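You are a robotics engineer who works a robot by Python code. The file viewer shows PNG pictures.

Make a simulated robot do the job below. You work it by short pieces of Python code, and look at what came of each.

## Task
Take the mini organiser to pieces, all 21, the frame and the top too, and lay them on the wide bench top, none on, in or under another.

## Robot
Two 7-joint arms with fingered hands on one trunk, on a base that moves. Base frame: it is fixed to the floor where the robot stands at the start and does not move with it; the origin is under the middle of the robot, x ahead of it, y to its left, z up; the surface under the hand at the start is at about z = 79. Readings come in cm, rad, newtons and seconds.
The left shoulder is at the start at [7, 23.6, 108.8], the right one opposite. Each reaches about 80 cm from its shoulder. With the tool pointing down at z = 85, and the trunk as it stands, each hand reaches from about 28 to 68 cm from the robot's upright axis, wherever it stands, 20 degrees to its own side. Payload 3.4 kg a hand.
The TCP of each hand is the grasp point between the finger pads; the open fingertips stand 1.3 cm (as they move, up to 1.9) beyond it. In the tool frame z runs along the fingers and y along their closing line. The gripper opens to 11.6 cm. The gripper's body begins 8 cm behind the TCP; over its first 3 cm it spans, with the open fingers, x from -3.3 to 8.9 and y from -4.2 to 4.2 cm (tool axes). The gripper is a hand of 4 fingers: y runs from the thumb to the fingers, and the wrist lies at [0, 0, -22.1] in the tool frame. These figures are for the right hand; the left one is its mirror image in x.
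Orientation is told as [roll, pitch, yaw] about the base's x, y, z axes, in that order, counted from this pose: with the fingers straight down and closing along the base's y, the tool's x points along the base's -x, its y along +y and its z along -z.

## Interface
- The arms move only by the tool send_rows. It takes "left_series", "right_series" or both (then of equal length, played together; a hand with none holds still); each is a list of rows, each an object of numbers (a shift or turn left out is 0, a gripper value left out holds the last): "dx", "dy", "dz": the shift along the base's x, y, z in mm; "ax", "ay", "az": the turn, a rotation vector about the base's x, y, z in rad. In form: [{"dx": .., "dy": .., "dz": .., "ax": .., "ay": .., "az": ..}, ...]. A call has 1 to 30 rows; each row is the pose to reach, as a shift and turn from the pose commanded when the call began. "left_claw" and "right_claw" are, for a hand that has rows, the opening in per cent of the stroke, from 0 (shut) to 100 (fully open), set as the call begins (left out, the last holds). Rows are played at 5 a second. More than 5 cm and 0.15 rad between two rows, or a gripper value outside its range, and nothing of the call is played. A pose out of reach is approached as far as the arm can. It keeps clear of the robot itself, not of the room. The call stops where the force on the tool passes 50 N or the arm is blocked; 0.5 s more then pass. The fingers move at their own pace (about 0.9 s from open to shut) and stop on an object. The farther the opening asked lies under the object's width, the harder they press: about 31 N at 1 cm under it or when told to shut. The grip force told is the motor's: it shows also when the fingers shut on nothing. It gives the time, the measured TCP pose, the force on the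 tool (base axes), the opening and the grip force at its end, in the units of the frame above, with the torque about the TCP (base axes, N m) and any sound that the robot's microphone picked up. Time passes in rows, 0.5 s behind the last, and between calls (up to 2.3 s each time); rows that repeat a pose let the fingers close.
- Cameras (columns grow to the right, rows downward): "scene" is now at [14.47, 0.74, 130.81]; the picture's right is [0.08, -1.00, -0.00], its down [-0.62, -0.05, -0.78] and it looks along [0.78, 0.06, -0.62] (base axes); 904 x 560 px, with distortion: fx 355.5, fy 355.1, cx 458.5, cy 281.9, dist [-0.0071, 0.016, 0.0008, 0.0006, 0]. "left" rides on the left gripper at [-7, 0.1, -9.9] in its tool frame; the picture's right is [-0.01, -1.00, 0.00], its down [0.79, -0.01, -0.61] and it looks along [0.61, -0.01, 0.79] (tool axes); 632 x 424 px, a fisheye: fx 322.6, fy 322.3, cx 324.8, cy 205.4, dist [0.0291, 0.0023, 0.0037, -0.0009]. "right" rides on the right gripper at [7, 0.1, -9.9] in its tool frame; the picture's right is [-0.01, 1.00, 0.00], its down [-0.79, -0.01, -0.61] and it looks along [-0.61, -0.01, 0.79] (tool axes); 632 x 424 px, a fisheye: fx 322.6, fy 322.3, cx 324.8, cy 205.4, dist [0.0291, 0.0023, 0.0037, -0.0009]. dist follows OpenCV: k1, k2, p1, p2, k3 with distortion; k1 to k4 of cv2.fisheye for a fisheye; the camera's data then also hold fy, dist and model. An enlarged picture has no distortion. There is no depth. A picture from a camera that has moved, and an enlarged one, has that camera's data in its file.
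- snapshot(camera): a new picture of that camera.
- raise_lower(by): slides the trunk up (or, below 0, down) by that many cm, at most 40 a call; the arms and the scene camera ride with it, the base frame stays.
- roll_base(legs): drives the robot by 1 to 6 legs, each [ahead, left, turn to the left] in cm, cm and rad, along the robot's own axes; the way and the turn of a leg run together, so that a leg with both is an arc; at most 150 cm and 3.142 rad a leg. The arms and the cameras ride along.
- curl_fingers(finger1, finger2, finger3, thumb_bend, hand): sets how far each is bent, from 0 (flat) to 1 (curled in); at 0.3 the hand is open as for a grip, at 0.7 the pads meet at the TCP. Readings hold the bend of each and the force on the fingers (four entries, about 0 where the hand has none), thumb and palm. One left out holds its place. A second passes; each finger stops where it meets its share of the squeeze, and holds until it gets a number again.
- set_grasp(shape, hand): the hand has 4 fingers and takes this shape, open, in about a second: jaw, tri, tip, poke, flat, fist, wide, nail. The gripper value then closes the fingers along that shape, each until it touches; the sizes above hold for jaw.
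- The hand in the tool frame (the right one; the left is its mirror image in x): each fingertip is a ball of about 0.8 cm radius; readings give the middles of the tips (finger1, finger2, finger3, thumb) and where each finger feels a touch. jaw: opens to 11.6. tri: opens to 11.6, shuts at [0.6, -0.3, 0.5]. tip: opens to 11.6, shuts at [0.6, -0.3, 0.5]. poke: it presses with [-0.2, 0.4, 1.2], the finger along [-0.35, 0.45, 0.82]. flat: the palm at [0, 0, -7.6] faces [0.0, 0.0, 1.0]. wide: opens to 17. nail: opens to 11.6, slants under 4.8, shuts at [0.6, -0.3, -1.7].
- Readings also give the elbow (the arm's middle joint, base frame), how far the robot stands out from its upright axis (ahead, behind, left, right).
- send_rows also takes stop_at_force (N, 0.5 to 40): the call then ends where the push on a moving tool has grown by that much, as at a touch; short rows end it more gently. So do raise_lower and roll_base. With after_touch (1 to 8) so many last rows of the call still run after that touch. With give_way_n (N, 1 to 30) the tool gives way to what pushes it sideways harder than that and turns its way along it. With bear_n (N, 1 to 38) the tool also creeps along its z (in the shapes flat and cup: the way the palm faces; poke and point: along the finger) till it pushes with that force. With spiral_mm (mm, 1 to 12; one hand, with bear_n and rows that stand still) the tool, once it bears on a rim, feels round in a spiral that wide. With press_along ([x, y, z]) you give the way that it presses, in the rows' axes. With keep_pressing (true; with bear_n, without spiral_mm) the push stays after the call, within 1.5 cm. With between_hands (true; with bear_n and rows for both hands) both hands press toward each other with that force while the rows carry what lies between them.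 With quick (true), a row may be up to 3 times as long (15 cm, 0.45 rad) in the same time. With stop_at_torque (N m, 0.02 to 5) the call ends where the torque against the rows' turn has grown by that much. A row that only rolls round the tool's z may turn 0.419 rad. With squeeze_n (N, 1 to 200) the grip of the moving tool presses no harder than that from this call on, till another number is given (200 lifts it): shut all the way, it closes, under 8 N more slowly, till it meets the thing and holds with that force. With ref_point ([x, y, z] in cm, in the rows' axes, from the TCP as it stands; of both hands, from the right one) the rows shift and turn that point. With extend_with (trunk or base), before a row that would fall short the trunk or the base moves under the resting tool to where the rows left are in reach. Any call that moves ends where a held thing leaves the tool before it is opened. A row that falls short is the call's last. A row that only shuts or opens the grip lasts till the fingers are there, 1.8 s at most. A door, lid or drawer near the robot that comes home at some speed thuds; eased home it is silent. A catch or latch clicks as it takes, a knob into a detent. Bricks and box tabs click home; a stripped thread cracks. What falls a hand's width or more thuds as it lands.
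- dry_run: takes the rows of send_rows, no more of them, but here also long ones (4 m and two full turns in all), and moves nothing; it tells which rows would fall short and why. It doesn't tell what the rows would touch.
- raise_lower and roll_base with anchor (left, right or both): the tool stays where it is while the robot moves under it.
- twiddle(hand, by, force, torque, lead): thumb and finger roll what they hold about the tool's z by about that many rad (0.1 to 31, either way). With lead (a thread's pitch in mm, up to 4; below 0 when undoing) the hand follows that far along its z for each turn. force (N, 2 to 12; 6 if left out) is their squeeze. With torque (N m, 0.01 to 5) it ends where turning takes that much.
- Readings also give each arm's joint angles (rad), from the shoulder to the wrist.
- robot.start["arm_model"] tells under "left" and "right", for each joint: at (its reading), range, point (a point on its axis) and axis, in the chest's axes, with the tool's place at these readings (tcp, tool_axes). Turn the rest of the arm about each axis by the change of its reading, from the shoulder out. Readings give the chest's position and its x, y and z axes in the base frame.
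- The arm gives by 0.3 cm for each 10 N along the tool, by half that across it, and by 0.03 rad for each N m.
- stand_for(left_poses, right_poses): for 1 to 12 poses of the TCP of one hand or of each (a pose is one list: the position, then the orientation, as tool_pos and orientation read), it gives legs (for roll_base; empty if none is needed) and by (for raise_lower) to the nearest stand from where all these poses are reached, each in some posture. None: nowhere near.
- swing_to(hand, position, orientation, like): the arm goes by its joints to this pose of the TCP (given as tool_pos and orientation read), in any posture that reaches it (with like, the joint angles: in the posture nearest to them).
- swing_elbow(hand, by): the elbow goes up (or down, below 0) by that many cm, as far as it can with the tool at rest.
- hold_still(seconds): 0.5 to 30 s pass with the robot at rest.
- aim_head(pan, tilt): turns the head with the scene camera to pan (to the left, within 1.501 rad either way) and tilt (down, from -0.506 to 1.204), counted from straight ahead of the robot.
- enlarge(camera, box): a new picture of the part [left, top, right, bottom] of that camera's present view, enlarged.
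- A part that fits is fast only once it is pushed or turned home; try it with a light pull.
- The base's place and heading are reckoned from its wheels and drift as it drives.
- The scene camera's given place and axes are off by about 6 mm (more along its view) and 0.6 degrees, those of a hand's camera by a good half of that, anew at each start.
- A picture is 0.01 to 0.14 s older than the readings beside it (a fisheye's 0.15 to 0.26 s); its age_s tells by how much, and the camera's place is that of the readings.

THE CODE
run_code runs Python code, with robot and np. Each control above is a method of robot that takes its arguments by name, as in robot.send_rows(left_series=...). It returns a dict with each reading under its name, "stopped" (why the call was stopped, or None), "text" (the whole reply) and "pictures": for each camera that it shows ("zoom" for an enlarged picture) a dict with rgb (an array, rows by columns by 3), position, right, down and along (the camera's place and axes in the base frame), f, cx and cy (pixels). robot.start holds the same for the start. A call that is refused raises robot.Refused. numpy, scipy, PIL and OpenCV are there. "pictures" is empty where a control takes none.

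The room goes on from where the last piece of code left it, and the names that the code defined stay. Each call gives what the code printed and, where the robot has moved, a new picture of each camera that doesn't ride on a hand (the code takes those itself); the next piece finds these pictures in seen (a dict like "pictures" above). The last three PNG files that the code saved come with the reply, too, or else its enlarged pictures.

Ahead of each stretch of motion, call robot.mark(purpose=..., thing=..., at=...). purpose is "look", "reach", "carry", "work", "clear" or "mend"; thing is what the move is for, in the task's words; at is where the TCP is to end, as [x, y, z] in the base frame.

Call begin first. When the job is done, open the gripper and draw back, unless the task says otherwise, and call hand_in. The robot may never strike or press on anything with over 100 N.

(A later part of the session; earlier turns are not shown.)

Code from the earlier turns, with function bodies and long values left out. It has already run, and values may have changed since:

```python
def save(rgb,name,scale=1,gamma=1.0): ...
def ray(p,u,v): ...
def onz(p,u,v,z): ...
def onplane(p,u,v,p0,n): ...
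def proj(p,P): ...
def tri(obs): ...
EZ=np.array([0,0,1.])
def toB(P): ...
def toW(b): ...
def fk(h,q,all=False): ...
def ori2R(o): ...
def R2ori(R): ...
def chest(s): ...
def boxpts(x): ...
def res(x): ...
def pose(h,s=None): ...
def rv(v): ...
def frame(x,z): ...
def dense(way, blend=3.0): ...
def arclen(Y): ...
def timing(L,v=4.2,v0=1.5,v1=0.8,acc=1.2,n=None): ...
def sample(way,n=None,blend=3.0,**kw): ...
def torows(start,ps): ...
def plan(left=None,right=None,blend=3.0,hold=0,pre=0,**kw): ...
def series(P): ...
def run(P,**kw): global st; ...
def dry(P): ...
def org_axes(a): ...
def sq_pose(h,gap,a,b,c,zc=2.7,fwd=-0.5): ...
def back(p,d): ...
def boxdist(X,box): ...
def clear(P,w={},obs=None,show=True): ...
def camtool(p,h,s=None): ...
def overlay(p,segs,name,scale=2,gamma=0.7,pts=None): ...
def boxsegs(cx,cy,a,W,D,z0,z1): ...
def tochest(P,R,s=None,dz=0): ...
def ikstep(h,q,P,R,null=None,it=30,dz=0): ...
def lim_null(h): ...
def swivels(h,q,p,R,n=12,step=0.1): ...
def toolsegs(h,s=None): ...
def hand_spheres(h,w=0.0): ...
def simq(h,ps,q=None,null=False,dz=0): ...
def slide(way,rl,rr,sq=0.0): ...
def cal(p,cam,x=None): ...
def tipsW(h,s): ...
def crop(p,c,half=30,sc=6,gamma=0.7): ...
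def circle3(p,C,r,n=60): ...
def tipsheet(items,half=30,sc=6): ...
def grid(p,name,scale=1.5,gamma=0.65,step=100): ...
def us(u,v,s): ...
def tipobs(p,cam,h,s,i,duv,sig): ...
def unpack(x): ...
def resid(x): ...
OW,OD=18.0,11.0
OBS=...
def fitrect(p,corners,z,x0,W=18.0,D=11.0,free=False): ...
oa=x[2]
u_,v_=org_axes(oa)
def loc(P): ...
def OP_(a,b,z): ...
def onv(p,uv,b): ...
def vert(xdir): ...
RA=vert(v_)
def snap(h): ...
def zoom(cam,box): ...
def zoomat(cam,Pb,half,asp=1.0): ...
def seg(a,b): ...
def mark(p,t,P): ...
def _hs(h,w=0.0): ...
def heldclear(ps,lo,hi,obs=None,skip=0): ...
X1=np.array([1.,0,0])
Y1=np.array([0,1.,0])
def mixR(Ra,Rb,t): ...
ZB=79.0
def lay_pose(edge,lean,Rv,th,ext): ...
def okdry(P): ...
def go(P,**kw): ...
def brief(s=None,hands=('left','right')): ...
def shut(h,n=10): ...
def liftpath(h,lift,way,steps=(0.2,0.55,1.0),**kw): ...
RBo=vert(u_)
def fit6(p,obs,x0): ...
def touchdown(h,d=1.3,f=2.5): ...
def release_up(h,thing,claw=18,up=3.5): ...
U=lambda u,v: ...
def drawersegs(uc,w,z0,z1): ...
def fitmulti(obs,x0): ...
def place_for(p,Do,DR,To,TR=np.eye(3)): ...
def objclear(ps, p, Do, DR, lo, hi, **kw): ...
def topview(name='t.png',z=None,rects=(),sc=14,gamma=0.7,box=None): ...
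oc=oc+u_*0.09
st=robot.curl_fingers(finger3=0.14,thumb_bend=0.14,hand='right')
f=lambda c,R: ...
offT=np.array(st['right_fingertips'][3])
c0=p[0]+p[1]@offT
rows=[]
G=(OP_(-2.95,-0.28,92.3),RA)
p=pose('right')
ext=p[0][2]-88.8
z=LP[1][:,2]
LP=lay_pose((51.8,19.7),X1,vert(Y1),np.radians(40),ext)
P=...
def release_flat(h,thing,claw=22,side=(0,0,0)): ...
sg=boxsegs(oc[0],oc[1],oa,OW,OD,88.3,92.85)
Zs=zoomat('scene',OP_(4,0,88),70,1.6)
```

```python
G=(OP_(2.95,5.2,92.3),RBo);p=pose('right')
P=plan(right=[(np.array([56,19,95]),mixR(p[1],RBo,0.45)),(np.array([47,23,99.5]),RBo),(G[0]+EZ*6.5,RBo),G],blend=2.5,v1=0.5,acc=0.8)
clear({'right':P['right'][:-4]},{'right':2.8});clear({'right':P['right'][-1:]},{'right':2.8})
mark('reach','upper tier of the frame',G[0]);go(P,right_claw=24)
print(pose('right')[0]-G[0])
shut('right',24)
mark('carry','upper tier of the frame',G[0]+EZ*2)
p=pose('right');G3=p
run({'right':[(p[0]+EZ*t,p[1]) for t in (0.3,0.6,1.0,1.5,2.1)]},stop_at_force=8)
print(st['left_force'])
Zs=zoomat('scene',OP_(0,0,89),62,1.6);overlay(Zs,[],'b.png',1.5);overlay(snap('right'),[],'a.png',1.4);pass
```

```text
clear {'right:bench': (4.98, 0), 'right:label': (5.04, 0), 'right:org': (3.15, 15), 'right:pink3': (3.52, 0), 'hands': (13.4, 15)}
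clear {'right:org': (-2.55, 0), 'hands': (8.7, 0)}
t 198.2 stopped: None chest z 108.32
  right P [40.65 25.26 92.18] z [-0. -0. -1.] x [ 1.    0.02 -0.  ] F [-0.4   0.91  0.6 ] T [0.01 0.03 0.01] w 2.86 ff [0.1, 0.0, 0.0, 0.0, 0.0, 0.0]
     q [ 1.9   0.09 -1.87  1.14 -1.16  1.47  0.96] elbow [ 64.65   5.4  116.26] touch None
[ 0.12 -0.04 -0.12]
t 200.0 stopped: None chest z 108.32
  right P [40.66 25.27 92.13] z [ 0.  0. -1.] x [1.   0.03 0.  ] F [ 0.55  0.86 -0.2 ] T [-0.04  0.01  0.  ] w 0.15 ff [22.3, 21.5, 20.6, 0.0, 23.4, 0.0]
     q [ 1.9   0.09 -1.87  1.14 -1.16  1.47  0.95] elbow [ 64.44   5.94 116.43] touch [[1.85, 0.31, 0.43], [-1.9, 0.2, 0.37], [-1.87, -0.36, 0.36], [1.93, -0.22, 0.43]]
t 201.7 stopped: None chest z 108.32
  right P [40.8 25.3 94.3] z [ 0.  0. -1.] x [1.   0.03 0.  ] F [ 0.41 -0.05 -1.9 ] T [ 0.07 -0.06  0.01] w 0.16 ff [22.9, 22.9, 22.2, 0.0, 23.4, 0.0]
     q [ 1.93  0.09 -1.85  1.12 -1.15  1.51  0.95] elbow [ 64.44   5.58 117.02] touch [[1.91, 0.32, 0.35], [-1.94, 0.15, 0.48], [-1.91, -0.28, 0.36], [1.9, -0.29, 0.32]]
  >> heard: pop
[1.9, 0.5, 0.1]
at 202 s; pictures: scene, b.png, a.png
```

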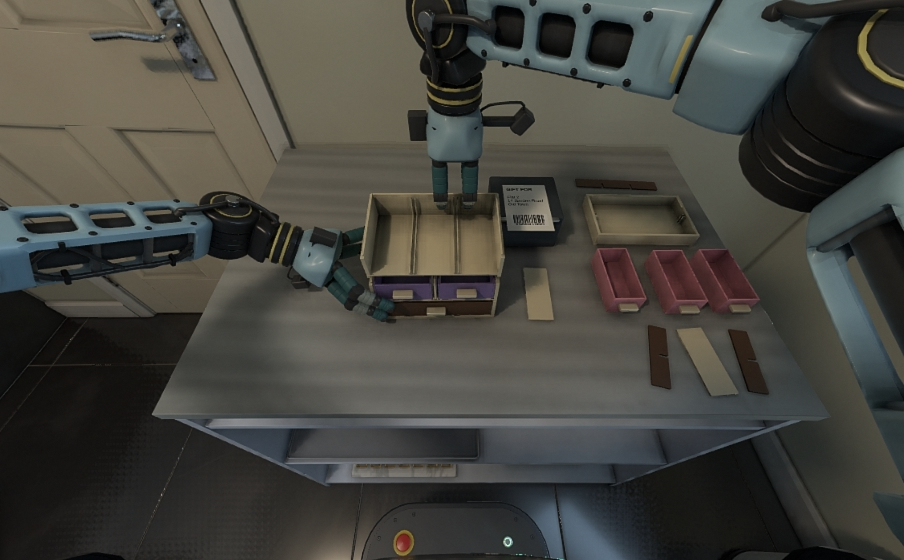

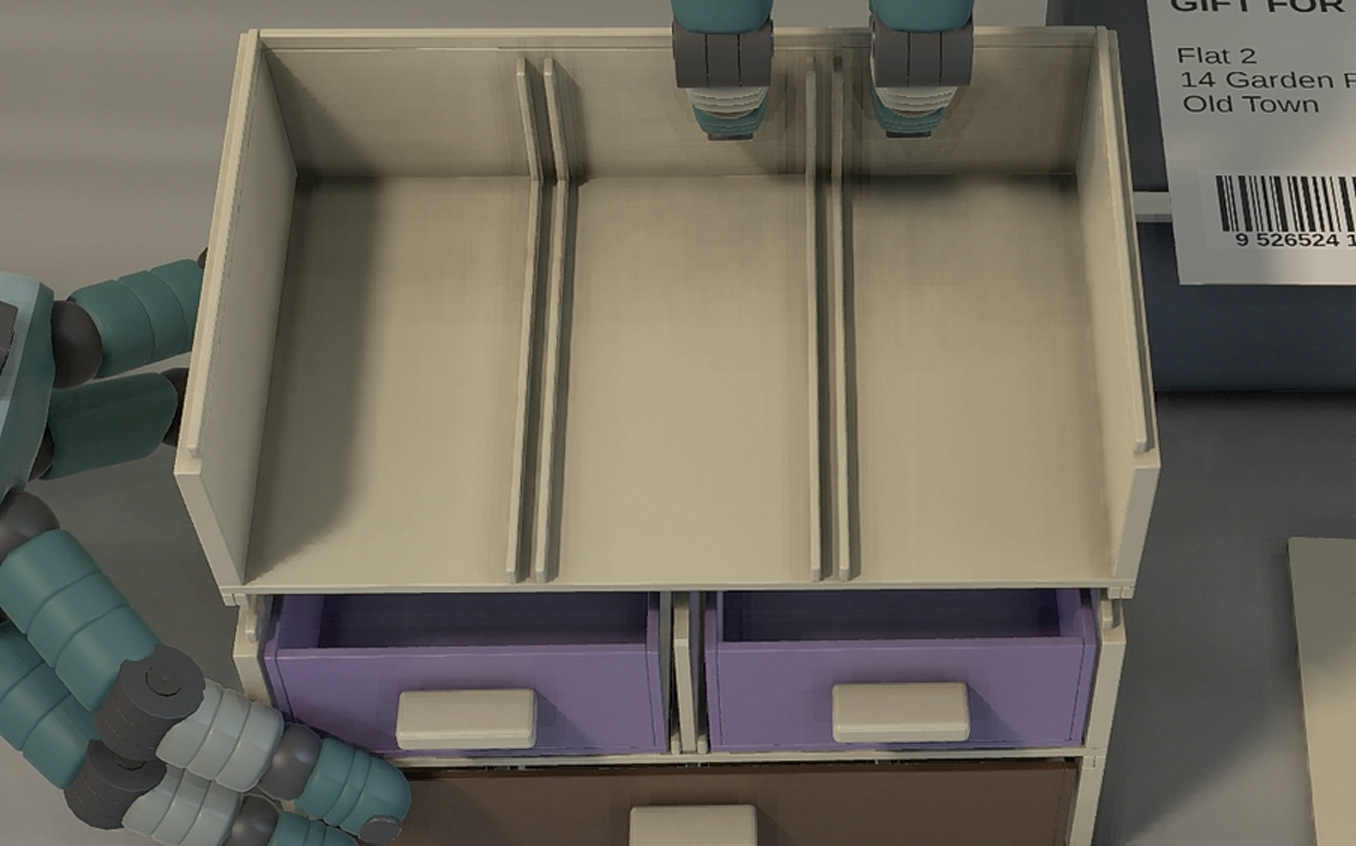

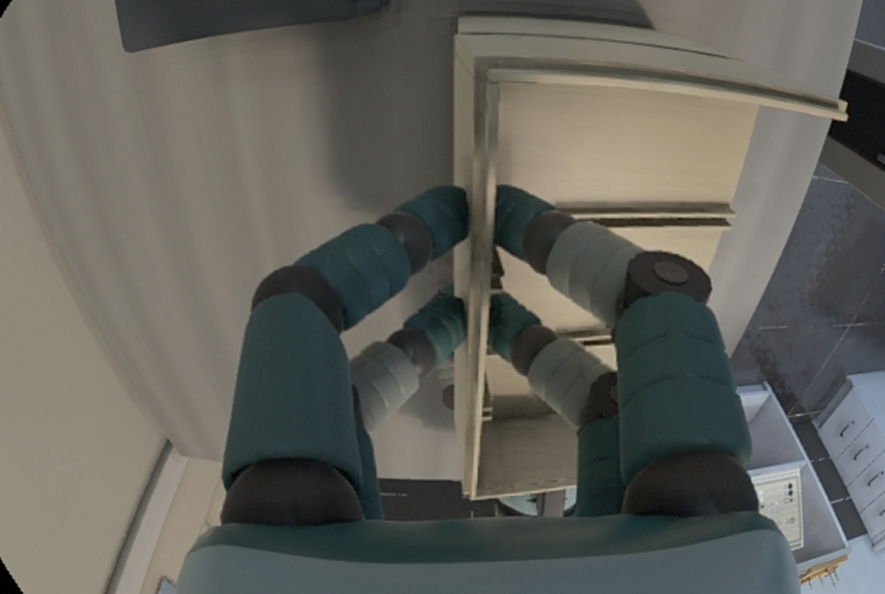

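```python
ob_=[(Zs,(-9,-5.5,0),us(174,473,1.5),1),(Zs,(9,-5.5,0),us(1161,466,1.5),1),(Zs,(9,5.5,0),us(1116,31,1.5),1),(Zs,(-9,5.5,0),us(240,34,1.5),1),(Zs,(-9,-5.5,-4.55),us(225,604,1.5),1),(Zs,(9,-5.5,-4.55),us(1133,598,1.5),1)]
Do,DR=fitmulti(ob_,[37.7,20,95,0,0,0])
p=pose('right')
OBS['org']=(oc[0],oc[1],oa,OW,OD,ZB,88.8);OBS['flatsR']=(77.3,7.7,0,17.6,11.4,ZB,79.3);OBS['part2']=(53.6,19.8,0,4.6,10.6,ZB,79.3)
LP=place_for(p,Do,DR,[56.9,7.3,ZB+4.58+0.6]);print(LP)
P=plan(right=[(p[0]+np.array([2,-1,2]),p[1]),(np.array([57,14,95]),LP[1]),(LP[0]+EZ*6,LP[1]),LP],blend=3,v=3.6,v1=0.6,v0=1.0,acc=0.8)
clear(P);c=objclear(P['right'],p,Do,DR,(-9,-5.5,-4.58),(9,5.5,0.5))
assert min(v[0] for k,v in c.items() if k!='bench')>1.1
mark('carry','upper tier of the frame',LP[0]);go(P)
touchdown('right',d=1.3,f=2.5)
if st['stopped']: release_up('right','upper tier of the frame',claw=22)
Zs=zoomat('scene',OP_(0,0,86),55,1.6);overlay(Zs,[],'b.png',1.5);topview();pass
```

```text
fit [37.88 19.97 94.44] [5.02 0.1  0.67] res [-0.2 -0.2  0.2 -0.  -0.4 -0.2  0.6 -0.5  0.   0.8 -0.3 -0. ]
(array([59.88, 12.56, 83.58]), array([[ 1.  ,  0.01,  0.  ],
       [ 0.01, -1.  , -0.09],
       [ 0.  ,  0.09, -1.  ]]))
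clear {'right:bench': (3.02, 12), 'right:org': (4.95, 0), 'right:pink3': (2.7, 12), 'right:part2': (3.45, 12), 'hands': (11.6, 0)}
held clear {'bench': (0.6, 12.0), 'label': (4.56, 0.0), 'org': (0.87, 6.5), 'pink3': (1.89, 9.5), 'flatsR': (2.62, 12.0), 'part2': (1.73, 12.0)}
Traceback (most recent call last):
  File "code70", line 8, in <module>
    assert min(v[0] for k,v in c.items() if k!='bench')>1.1
           ^^^^^^^^^^^^^^^^^^^^^^^^^^^^^^^^^^^^^^^^^^^^^^^^
AssertionError
at 202 s; pictures: none, as the robot has not moved
```

```python
P=plan(right=[(p[0]+np.array([2,-1,2.5]),p[1]),(np.array([60.5,12.6,96]),LP[1]),(LP[0]+np.array([0.3,-0.2,5]),LP[1]),LP],blend=3,v=3.6,v1=0.6,v0=1.0,acc=0.8)
clear(P);c=objclear(P['right'],p,Do,DR,(-9,-5.5,-4.58),(9,5.5,0.5))
assert min(v[0] for k,v in c.items() if k!='bench')>1.1
mark('carry','upper tier of the frame',LP[0]);go(P)
touchdown('right',d=1.3,f=2.5)
if st['stopped']: release_up('right','upper tier of the frame',claw=22)
Zs=zoomat('scene',OP_(0,0,86),55,1.6);overlay(Zs,[],'b.png',1.5);topview();pass
```

```text
clear {'right:bench': (3.02, 13), 'right:org': (5.05, 0), 'right:pink3': (2.7, 13), 'right:part2': (3.45, 13), 'hands': (11.6, 0)}
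held clear {'bench': (0.6, 13.0), 'label': (4.67, 0.0), 'org': (1.61, 0.0), 'pink3': (1.9, 13.0), 'flatsR': (2.62, 13.0), 'part2': (1.73, 13.0)}
t 206.1 stopped: None chest z 107.85
  right P [59.6  12.55 83.7 ] z [ 0.   -0.09 -1.  ] x [1.   0.02 0.  ] F [-0.48 -0.67 -1.5 ] T [ 0.07 -0.03  0.01] w 0.13 ff [22.1, 23.6, 23.1, 0.0, 22.6, 0.0]
     q [ 1.97  0.87 -2.08  2.04 -1.35  1.33  1.05] elbow [ 84.12  -1.88 113.97] touch [[1.93, 0.29, 0.37], [-1.94, 0.24, 0.45], [-1.82, -0.32, 0.5], [1.82, -0.38, 0.33]]
t 207.7 stopped: stopped in row 5 (right hand): the force on the tool changed by as much as was asked; the commanded pose now lies on the row's line, as far along as the tool got chest z 107.85
  right P [59.63 12.57 82.98] z [ 0.   -0.09 -1.  ] x [1.   0.02 0.  ] F [ 0.46  0.36 -0.6 ] T [-0.   -0.03  0.04] w 0.14 ff [21.9, 23.7, 23.5, 0.0, 22.0, 0.0]
     q [ 1.96  0.87 -2.09  2.04 -1.36  1.32  1.05] elbow [ 84.11  -2.14 113.72] touch [[1.87, 0.22, 0.36], [-1.85, 0.16, 0.37], [-1.96, -0.31, 0.4], [1.83, -0.25, 0.46]]
  >> stopped in row 5 (right hand): the force on the tool changed by as much as was asked; the commanded pose now lies on the row's line, as far along as the tool got
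touch height 3.980000000000004
t 209.9 stopped: None chest z 107.85
  right P [59.75 12.45 86.49] z [ 0.   -0.09 -1.  ] x [1.   0.02 0.  ] F [-0.24 -0.87  0.1 ] T [0.01 0.04 0.02] w 2.62 ff [0.0, 0.0, 0.0, 0.0, 0.0, 0.0]
     q [ 2.01  0.89 -2.04  2.04 -1.3   1.39  1.03] elbow [ 84.28  -2.53 114.9 ] touch None
at 210 s; pictures: scene, b.png, t.png
```

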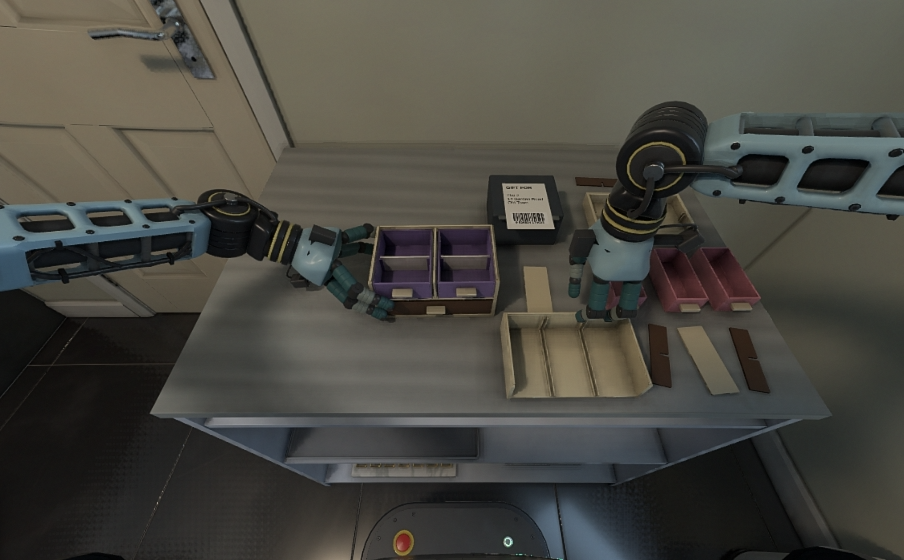

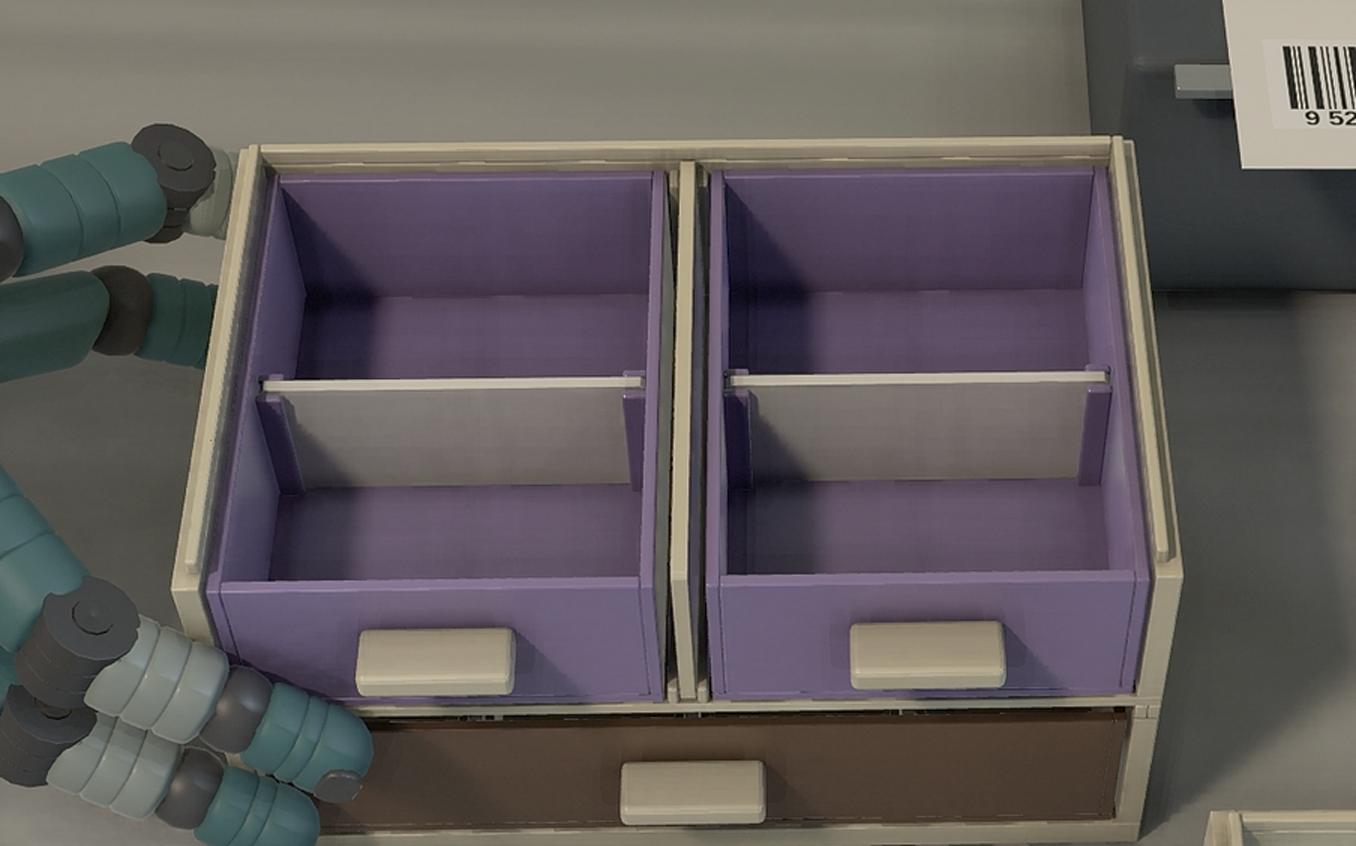

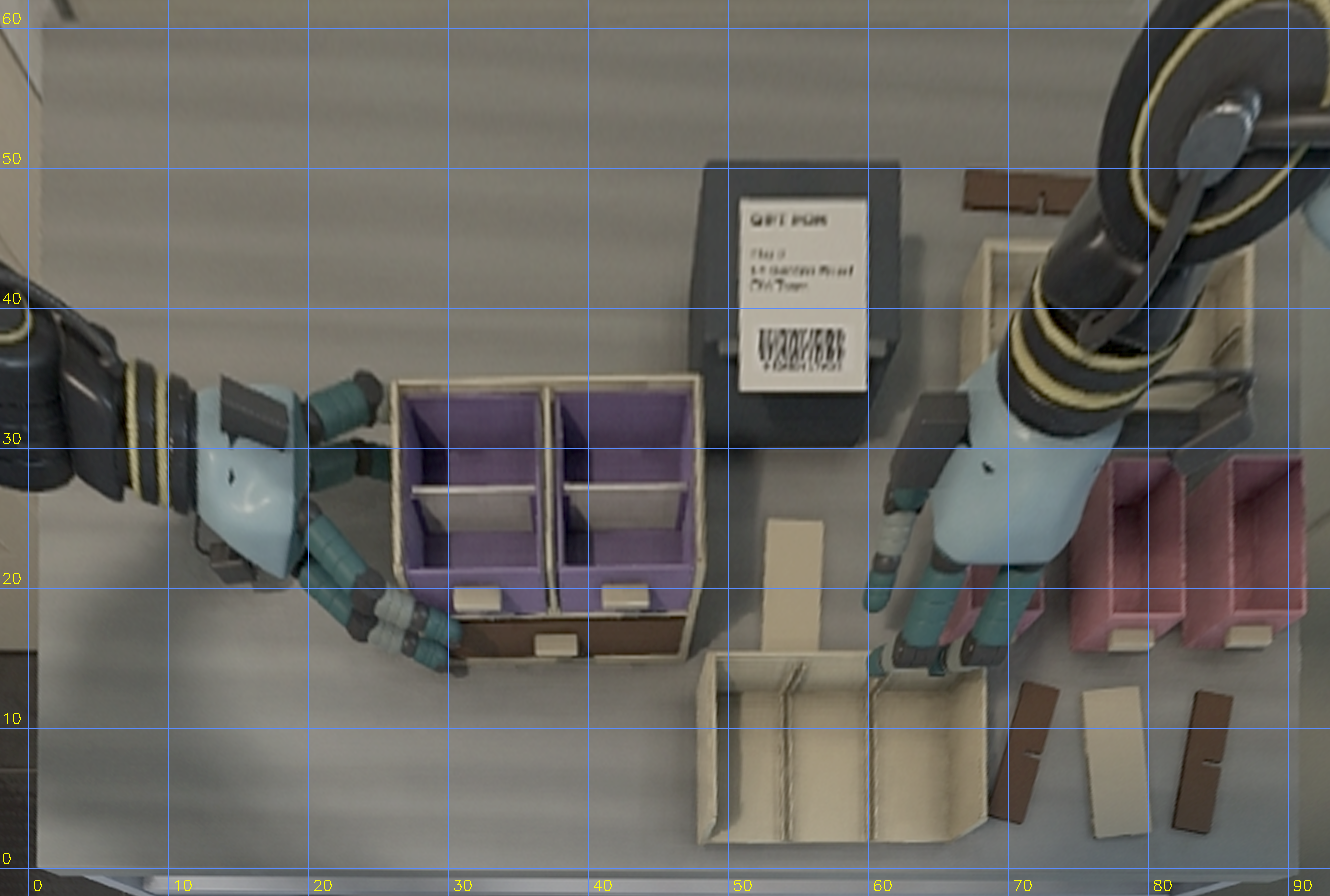

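```python
cs={(-1,-1):U(173,589),(1,-1):U(1184,575)}
print('corners',onv(Zs,U(173,589),-5.5),onv(Zs,U(1184,575),-5.5),'back',loc(onz(Zs,*U(1133,141),88.25)),loc(onz(Zs,*U(240,150),88.25)))
for n,uv in dict(L0=(206,592),L1=(652,587),R0=(706,585),R1=(1147,581),Lb=(280,173),Rb=(1105,167)).items(): print(n,loc(onz(Zs,*U(*uv),88.05)))
for n,uv in dict(Lb0=(300,489),Lb1=(630,485),Rb0=(752,482),Rb1=(1080,478)).items(): print(n,loc(onz(Zs,*U(*uv),84.6)))
for n,uv in dict(L0=(264,386),L1=(641,381),R0=(732,380),R1=(1106,376)).items(): print(n,onv(Zs,U(*uv),-0.35))
print('handles',onv(Zs,U(360,631),-5.5),onv(Zs,U(513,629),-5.5),onv(Zs,U(851,624),-5.5),onv(Zs,U(1003,622),-5.5))
print('part',onv(Zs,U(679,570),-5.45),loc(onz(Zs,*U(687,163),88.2)))
OBS['st3']=(56.7,7.3,0,18,11,ZB,84.1)
```

```text
corners [-8.84 -5.5  88.33] [ 9.13 -5.5  88.14] back [ 9.19  5.34 88.25] [-8.8   5.48 88.25]
L0 [-8.33 -5.37 88.05]
L1 [-0.4  -5.46 88.05]
R0 [ 0.57 -5.44 88.05]
R1 [ 8.47 -5.55 88.05]
Lb [-7.99  5.01 88.05]
Rb [ 8.59  4.82 88.05]
Lb0 [-7.65 -0.34 84.6 ]
Lb1 [-1.09 -0.4  84.6 ]
Rb0 [ 1.35 -0.38 84.6 ]
Rb1 [ 7.92 -0.44 84.6 ]
L0 [-7.84 -0.35 87.78]
L1 [-0.69 -0.35 87.72]
R0 [ 1.04 -0.35 87.7 ]
R1 [ 8.21 -0.35 87.62]
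handles [-5.74 -5.5  86.93] [-2.98 -5.5  86.9 ] [ 3.17 -5.5  86.84] [ 5.95 -5.5  86.8 ]
part [ 0.11 -5.45 88.53] [ 0.17  4.96 88.2 ]
at 210 s; pictures: none, as the robot has not moved
```

```python
oc=oc+u_*0.12-v_*0.03;oa=np.radians(1.0);u_,v_=org_axes(oa);RBo=vert(u_);RA=vert(v_)
OBS['org']=(oc[0],oc[1],oa,OW,OD,ZB,88.8)
p=pose('left');mark('clear','frame',p[0]-X1*5.5+EZ*2)
run({'left':[(p[0]+np.array(d),p[1]) for d in [(0,0,0),(-0.3,0,0.1),(-1.8,0,0.6),(-3.8,0,1.4),(-5.5,0,2.5)]]},left_claw=86)
Zs=zoomat('scene',OP_(0,0,86),55,1.6)
sg=boxsegs(oc[0],oc[1],oa,OW,OD,83.7,88.25)+[seg((s*4.43-3.6,-0.27,87.65),(s*4.43+3.6,-0.27,87.65)) for s in(-1,1)]
overlay(Zs,sg,'b.png',1.3)
G=(OP_(-4.43,-0.27,87.1),RBo);p=pose('left')
P=plan(left=[(p[0]+np.array([-1.5,0,7]),mixR(p[1],RBo,0.45)),(G[0]+np.array([-1,0,7]),RBo),(G[0]+EZ*3.6,RBo)],blend=2.5,v1=0.6,acc=0.8)
clear(P,{'left':11.6});clear(P,{'left':2.2});print(okdry(P),len(P['left']))
```

```text
t 212.2 stopped: None chest z 107.86
  left P [24.54 19.63 85.65] z [ 0.86  0.   -0.5 ] x [0.5  0.01 0.86] F [-0.32  0.56 -0.2 ] T [-0.02  0.01  0.02] w 14.66 ff [0.1, 0.0, 0.0, 0.0, 0.1, 0.0]
     q [ 1.77  1.1  -2.17  1.67 -0.3   0.92 -0.15] elbow [ -5.77  -6.14 109.01] touch None
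clear {'left:bench': (4.81, 0), 'left:org': (0.83, 12), 'hands': (14.4, 12)}
clear {'left:bench': (4.84, 0), 'left:org': (0.45, 12), 'hands': (14.4, 12)}
True 13
at 212 s; pictures: scene, b.png
```

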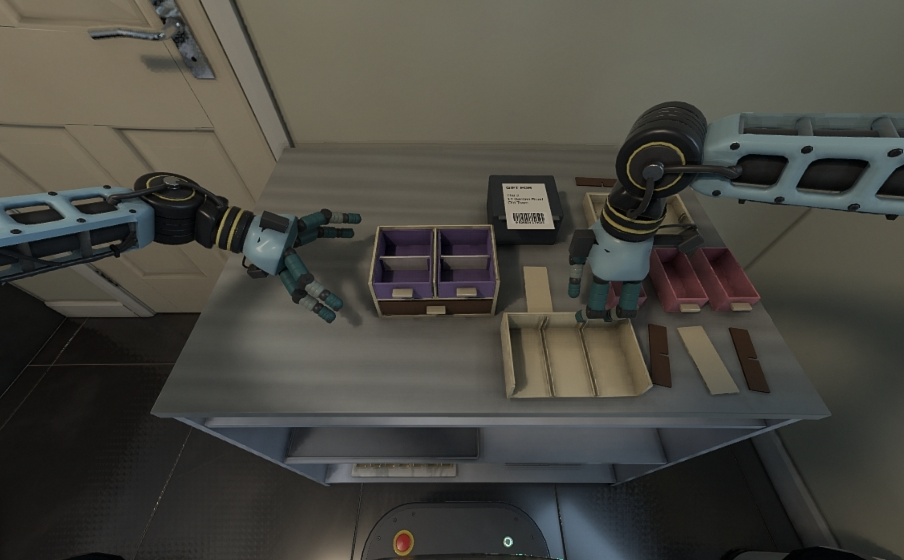

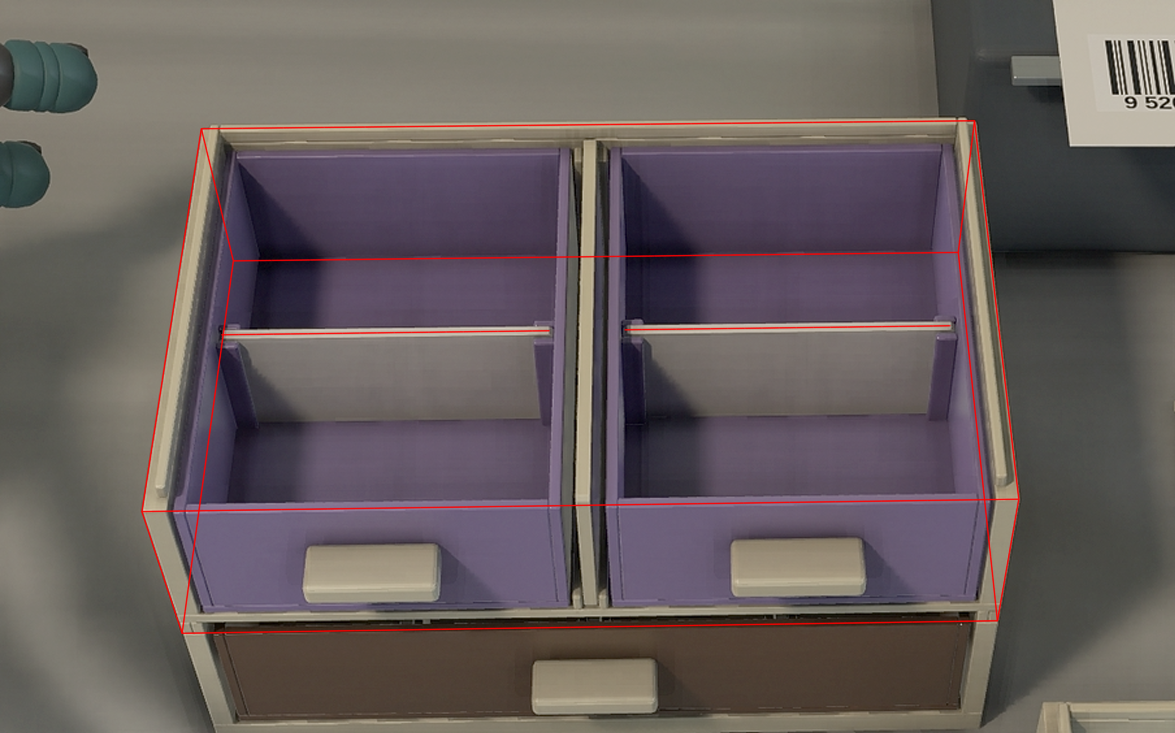

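```python
mark('reach','divider of the left purple drawer',G[0]);go(P,left_claw=12)
print(st['left_fingertips'],st['left_shape'])
overlay(snap('left'),sg,'a.png',1.8,pts=tipsW('left',st))
Zs=zoomat('scene',OP_(-3,0,89),45,1.6);overlay(Zs,sg,'b.png',1.2,pts=tipsW('left',st));pass
```

```text
t 215.3 stopped: None chest z 107.9
  left P [33.65 19.66 90.71] z [ 0.  0. -1.] x [1.   0.02 0.  ] F [-0.1   0.58  0.1 ] T [-0.01 -0.03 -0.02] w 1.95 ff [0.0, 0.1, 0.0, 0.0, 0.0, 0.0]
     q [ 2.2   0.35 -2.19  1.66 -0.97  1.21  1.02] elbow [ 10.26   1.85 122.12] touch None
[[-1.9, 1.82, 0.53], [1.86, 1.86, 0.49], [1.89, -1.77, 0.5], [-1.92, -1.86, 0.45]] wide
at 215 s; pictures: scene, a.png, b.png
```

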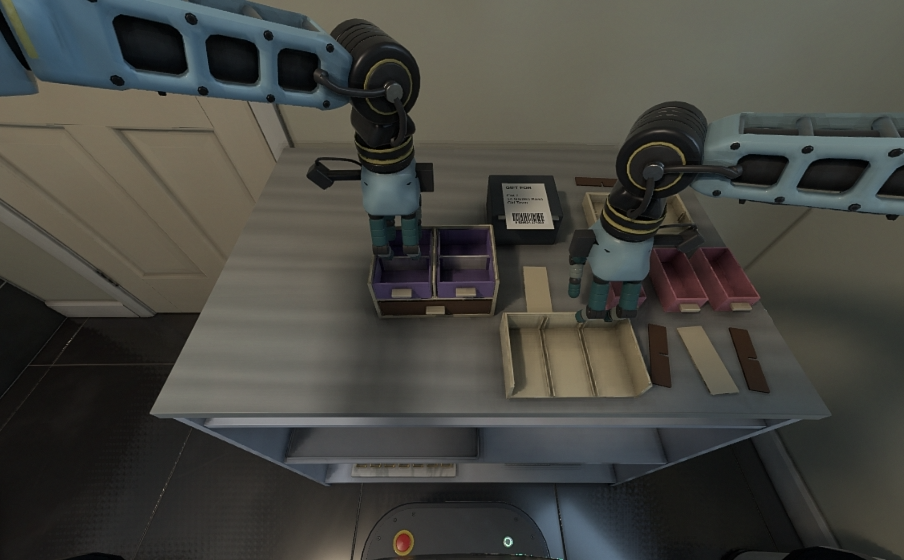

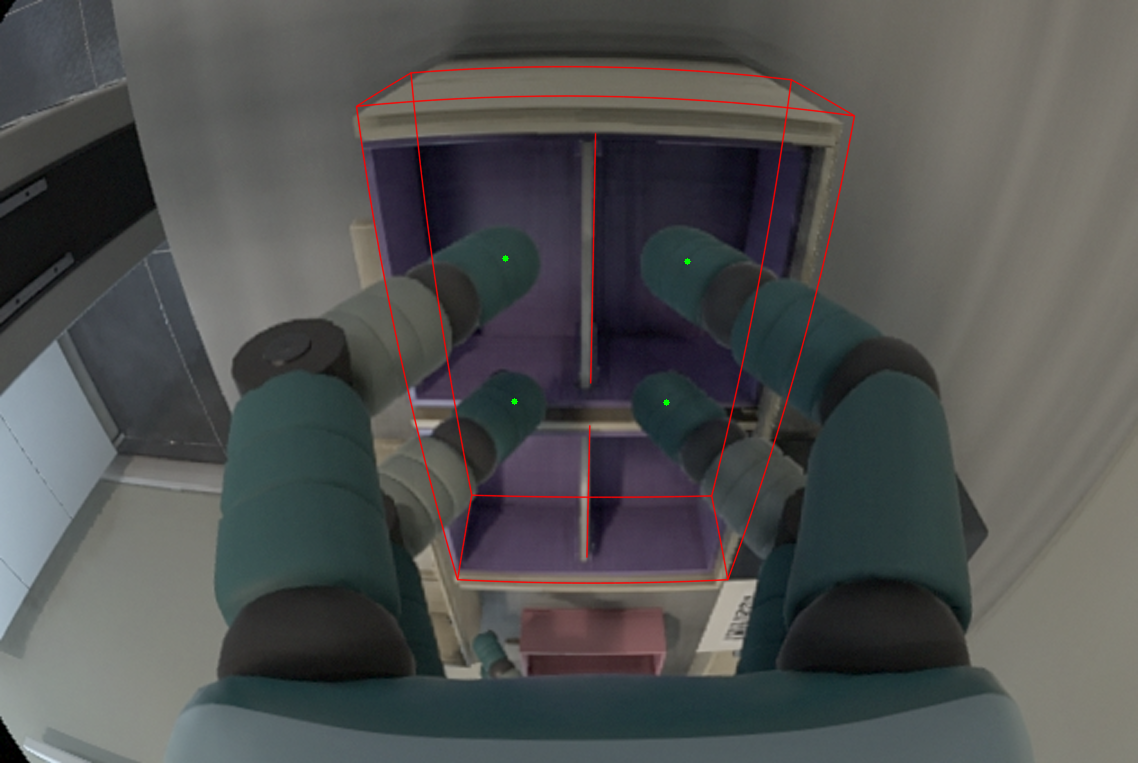

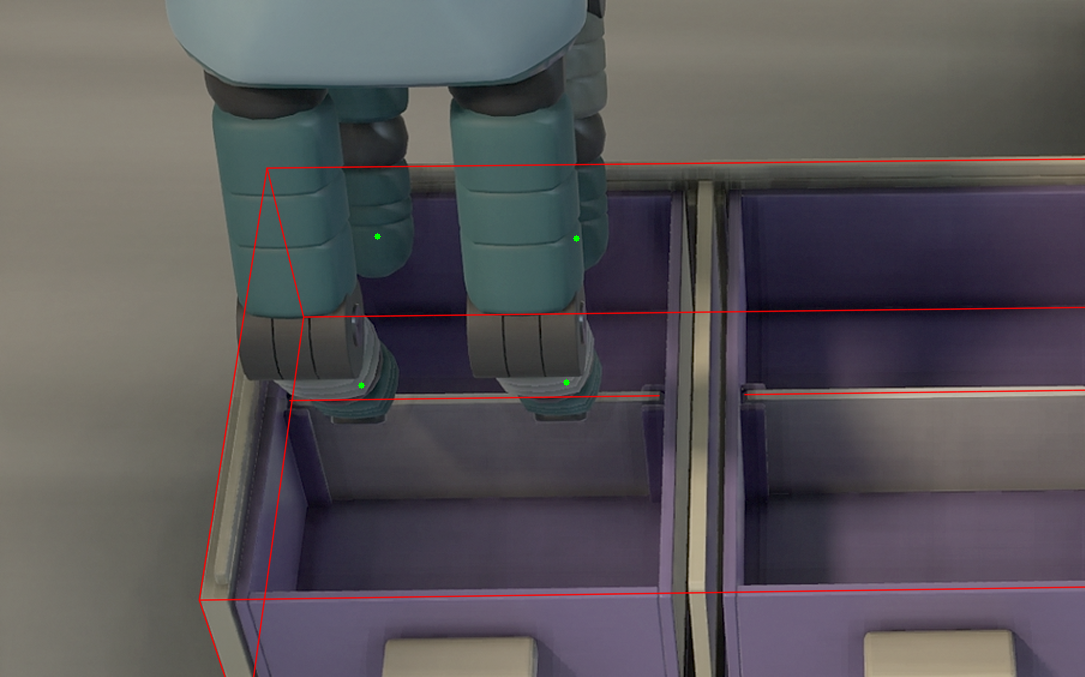

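```python
G=(OP_(-4.4,-0.35,87.1),RBo)
go(plan(left=[G],v=1.6,v0=0.8,v1=0.4))
shut('left',10)
assert min(st['left_finger forces'][i] for i in (0,1,2,4))>3
p=pose('left');ext=p[0][2]-84.45
mark('carry','divider of the left purple drawer',p[0]+EZ*4)
run({'left':[(p[0]+EZ*t,p[1]) for t in (0.4,1.2,2.4,3.8)]})
overlay(snap('left'),[],'a.png',1.5)
LP=lay_pose((20,47),-Y1,vert(X1),np.radians(40),ext);print(LP[0],ext)
p=pose('left')
P=plan(left=[(p[0]+EZ*3.2,p[1]),(np.array([26,32,95]),mixR(p[1],LP[1],0.5)),(LP[0]+np.array([0,-2,6]),LP[1]),LP],blend=2.5,v1=0.5,acc=0.9)
clear(P,{'left':0});heldclear(P['left'],(-3.6,-0.15,-0.5),(3.6,0.15,ext),skip=1);print(okdry(P))
```

```text
t 216.5 stopped: None chest z 107.9
  left P [33.38 19.57 87.13] z [ 0.  0. -1.] x [1.   0.02 0.  ] F [-0.01  1.08  0.  ] T [ 0.02 -0.01  0.01] w 1.96 ff [0.0, 0.0, 0.0, 0.0, 0.0, 0.1]
     q [ 2.15  0.34 -2.23  1.68 -1.03  1.13  1.04] elbow [ 10.39   2.81 120.69] touch None
t 218.0 stopped: None chest z 107.9
  left P [33.37 19.57 87.11] z [ 0.  0. -1.] x [1.   0.02 0.  ] F [-0.5  -0.45 -0.7 ] T [-0.01  0.01 -0.01] w 0.0 ff [9.1, 8.7, 8.5, 0.0, 9.1, 0.1]
     q [ 2.15  0.34 -2.23  1.68 -1.03  1.13  1.04] elbow [ 10.39   2.81 120.69] touch [[-1.92, 0.26, 0.51], [1.84, 0.14, 0.38], [1.89, -0.14, 0.47], [-1.95, -0.06, 0.35]]
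t 219.2 stopped: None chest z 107.9
  left P [33.26 19.54 90.89] z [-0.  0. -1.] x [ 1.    0.02 -0.  ] F [ 0.2   0.24 -0.8 ] T [0.04 0.02 0.05] w 0.0 ff [9.2, 8.6, 8.6, 0.1, 9.2, 0.1]
     q [ 2.2   0.36 -2.19  1.66 -0.98  1.22  1.03] elbow [ 10.39   1.84 122.14] touch [[-1.93, 0.17, 0.43], [1.9, 0.07, 0.38], [1.88, -0.16, 0.39], [-1.94, -0.15, 0.42]]
[20.   45.29 81.28] 2.6599999999999966
clear {'left:bench': (0.3, 12), 'left:org': (2.55, 0), 'hands': (14.8, 0)}
held clear {'bench': (0.15, 12.0), 'org': (2.76, 1.0)}
True
at 219 s; pictures: scene, a.png
```

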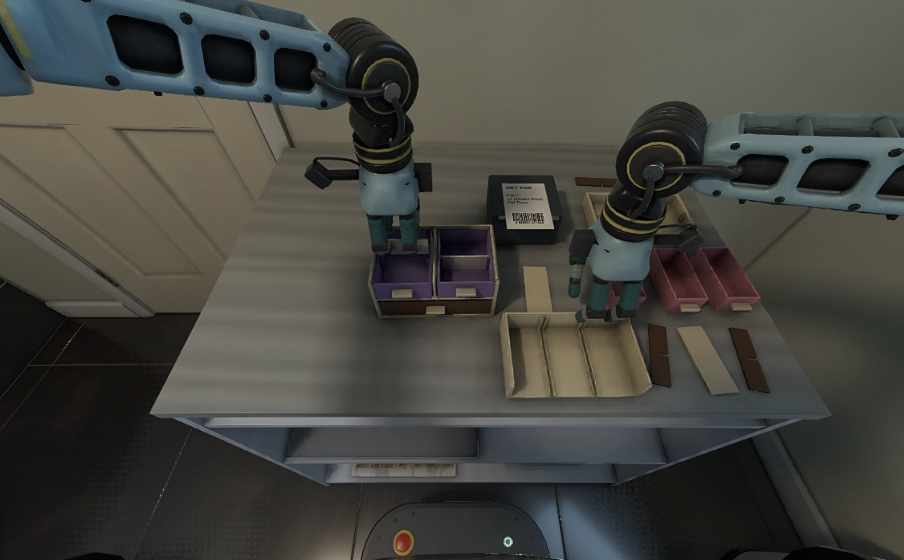

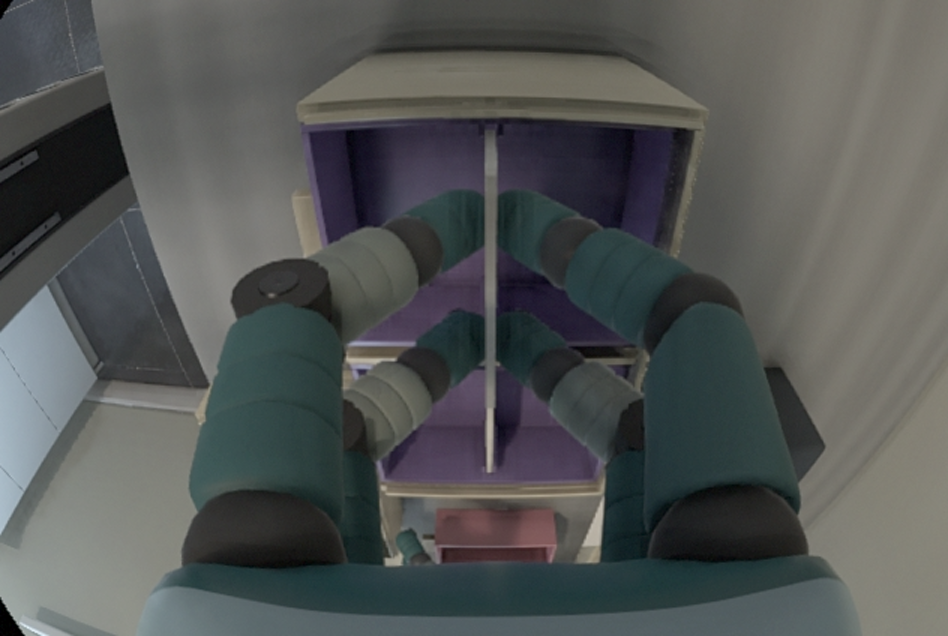

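```python
mark('carry','divider of the left purple drawer',LP[0]);go(P)
release_flat('left','divider of the left purple drawer',claw=10)
Lp1=snap('left')
G=(OP_(4.45,-0.35,87.1),RBo);p=pose('left')
P=plan(left=[(np.array([28,32,95]),mixR(p[1],RBo,0.6)),(G[0]+np.array([-2,1.5,7.5]),RBo),(G[0]+EZ*6,RBo),G],blend=2.5,v1=0.4,acc=0.8)
clear({'left':P['left'][:-4]},{'left':2.0});clear({'left':P['left'][-1:]},{'left':2.0});print(okdry(P))
Zs=zoomat('scene',OP_(0,0,86),55,1.6);overlay(Zs,sg,'b.png',1.1);overlay(Lp1,[],'a.png',1.3);pass
```

```text
t 222.3 stopped: None chest z 107.95
  left P [19.9  45.45 81.44] z [ 0.    0.64 -0.77] x [ 1. -0. -0.] F [-0.08  0.35 -1.1 ] T [ 0.01 -0.02  0.01] w 0.0 ff [9.2, 8.3, 8.3, 0.0, 9.2, 0.1]
     q [ 1.7   0.44 -2.16  1.09 -1.78  0.62  0.92] elbow [  8.05   5.29 109.64] touch [[-1.88, 0.18, 0.29], [1.89, 0.07, 0.4], [1.93, -0.18, 0.44], [-1.84, -0.06, 0.33]]
clear {'left:bench': (0.18, 0), 'hands': (32.1, 3)}
t 223.5 stopped: None chest z 107.6
  left P [19.98 42.03 85.41] z [ 0.    0.64 -0.77] x [ 1. -0. -0.] F [-0.02 -0.32  0.1 ] T [-0.01  0.01  0.02] w 1.85 ff [0.1, 0.0, 0.0, 0.1, 0.0, 0.0]
     q [ 1.83  0.58 -2.15  1.36 -1.88  0.73  1.03] elbow [  4.71   3.15 112.23] touch None
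clear {'left:bench': (4.9, 0), 'left:org': (1.85, 10), 'hands': (7.2, 10)}
clear {'left:label': (4.78, 0), 'left:org': (-3.15, 0), 'left:st3': (5.84, 0), 'hands': (6.4, 0)}
True
at 224 s; pictures: scene, b.png, a.png
```

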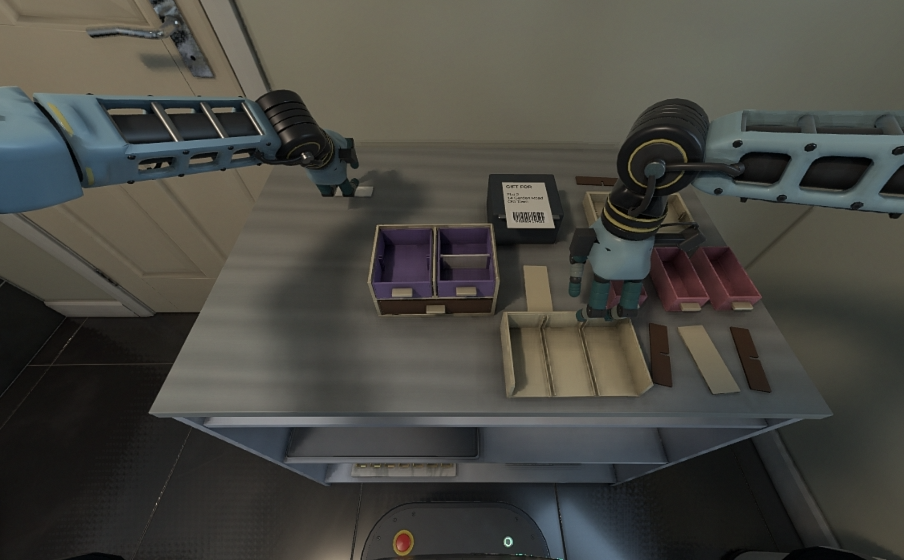

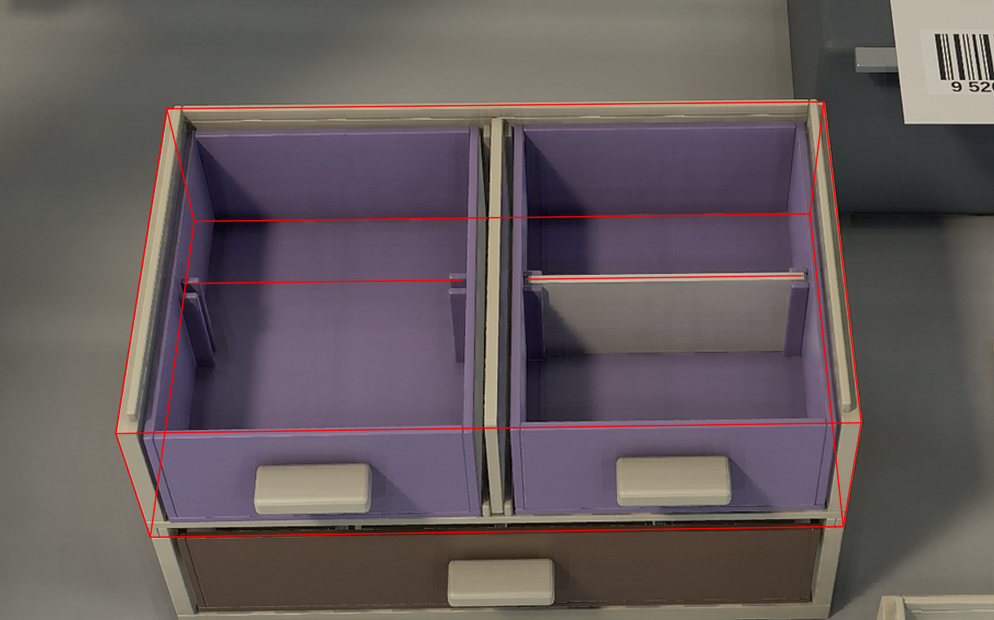

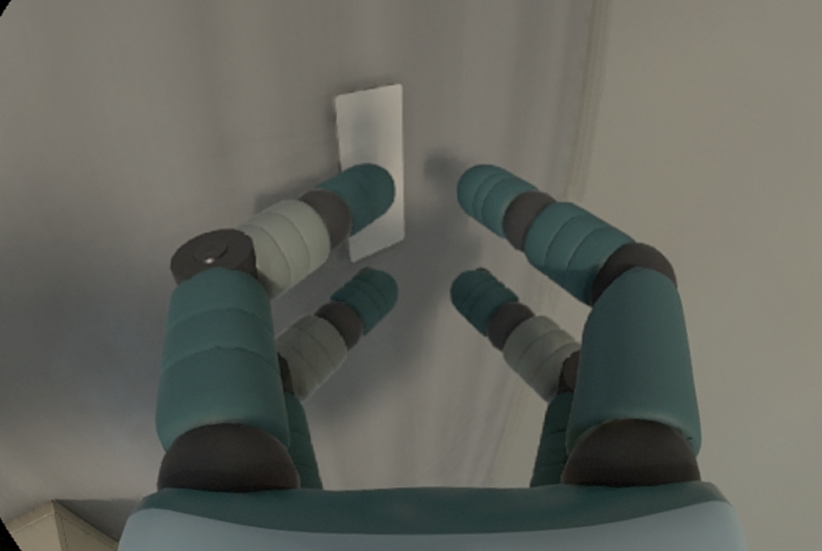

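```python
mark('reach','divider of the right purple drawer',G[0]);go(P,left_claw=12)
print(pose('left')[0]-G[0])
shut('left',10)
assert min(st['left_finger forces'][i] for i in (0,1,2,4))>3
p=pose('left');ext=p[0][2]-84.45
LP=lay_pose((33,47),-Y1,vert(X1),np.radians(40),ext)
P=liftpath('left',3.8,[(p[0]+EZ*7,p[1]),(np.array([36,33,95]),mixR(p[1],LP[1],0.5)),(LP[0]+np.array([0,-1.5,6]),LP[1]),LP],steps=(0.1,0.32,0.63,1.0))
c1=clear({'left':P['left'][4:]},{'left':0});c2=heldclear(P['left'],(-3.6,-0.15,-0.5),(3.6,0.15,ext),skip=4)
assert min(v[0] for k,v in {**c1,**c2}.items() if 'bench' not in k)>1.2
mark('carry','divider of the right purple drawer',LP[0]);go(P)
release_flat('left','divider of the right purple drawer',claw=10)
Zs=zoomat('scene',OP_(0,0,86),55,1.6)
sg=[seg((s*4.43+k*1.39,-5.5,86.9),(s*4.43+k*1.39,-6.7,86.9)) for s in(-1,1) for k in(-1,1)]+[seg((s*4.43-3.95,-5.5,88.05),(s*4.43+3.95,-5.5,88.05)) for s in(-1,1)]
overlay(Zs,sg,'b.png',1.5);overlay(snap('left'),[],'a.png',1.3);pass
```

```text
t 227.7 stopped: None chest z 107.7
  left P [42.39 19.75 87.08] z [ 0.  0. -1.] x [1.   0.02 0.  ] F [0.24 0.34 0.  ] T [ 0.01 -0.    0.02] w 2.2 ff [0.1, 0.0, 0.0, 0.1, 0.0, 0.1]
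     q [ 1.88  0.17 -1.9   1.45 -1.23  1.34  1.21] elbow [ 15.62   5.76 115.33] touch None
[ 0.1   0.02 -0.02]
t 229.2 stopped: None chest z 107.7
  left P [42.38 19.74 87.08] z [ 0.  0. -1.] x [1.   0.02 0.  ] F [ 1.34 -0.42 -0.4 ] T [-0.    0.04  0.  ] w 0.06 ff [8.1, 6.9, 7.2, 0.1, 7.7, 0.1]
     q [ 1.88  0.17 -1.9   1.45 -1.23  1.34  1.21] elbow [ 15.52   5.96 115.1 ] touch [[-2.0, -0.03, 0.41], [1.97, 0.12, 0.35], [1.96, -0.22, 0.49], [-1.86, -0.21, 0.45]]
clear {'left:bench': (0.28, 12), 'left:org': (2.7, 0), 'hands': (7.4, 0)}
held clear {'bench': (0.15, 16.0), 'org': (1.52, 4.0)}
t 233.1 stopped: None chest z 107.78
  left P [33.01 45.39 81.22] z [-0.    0.64 -0.77] x [ 1.  0. -0.] F [-0.34  0.24 -0.2 ] T [ 0.    0.   -0.01] w 0.07 ff [9.1, 8.1, 8.3, 0.1, 9.0, 0.0]
     q [ 1.63  0.11 -2.1   0.88 -1.81  0.75  1.05] elbow [ 16.67   6.68 108.01] touch [[-1.98, 0.05, 0.45], [1.97, 0.13, 0.41], [1.88, -0.23, 0.42], [-1.91, -0.22, 0.42]]
clear {'left:bench': (-0.04, 0), 'left:org': (5.6, 1), 'hands': (20.4, 3)}
t 234.4 stopped: None chest z 108.13
  left P [32.99 42.17 85.31] z [-0.    0.64 -0.77] x [ 1.  0. -0.] F [-0.48 -0.13  0.6 ] T [-0.   -0.01 -0.04] w 1.82 ff [0.0, 0.0, 0.0, 0.0, 0.0, 0.1]
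     q [ 1.79  0.23 -2.14  1.19 -1.86  0.81  1.22] elbow [ 13.69   6.25 112.57] touch None
at 234 s; pictures: scene, b.png, a.png
```

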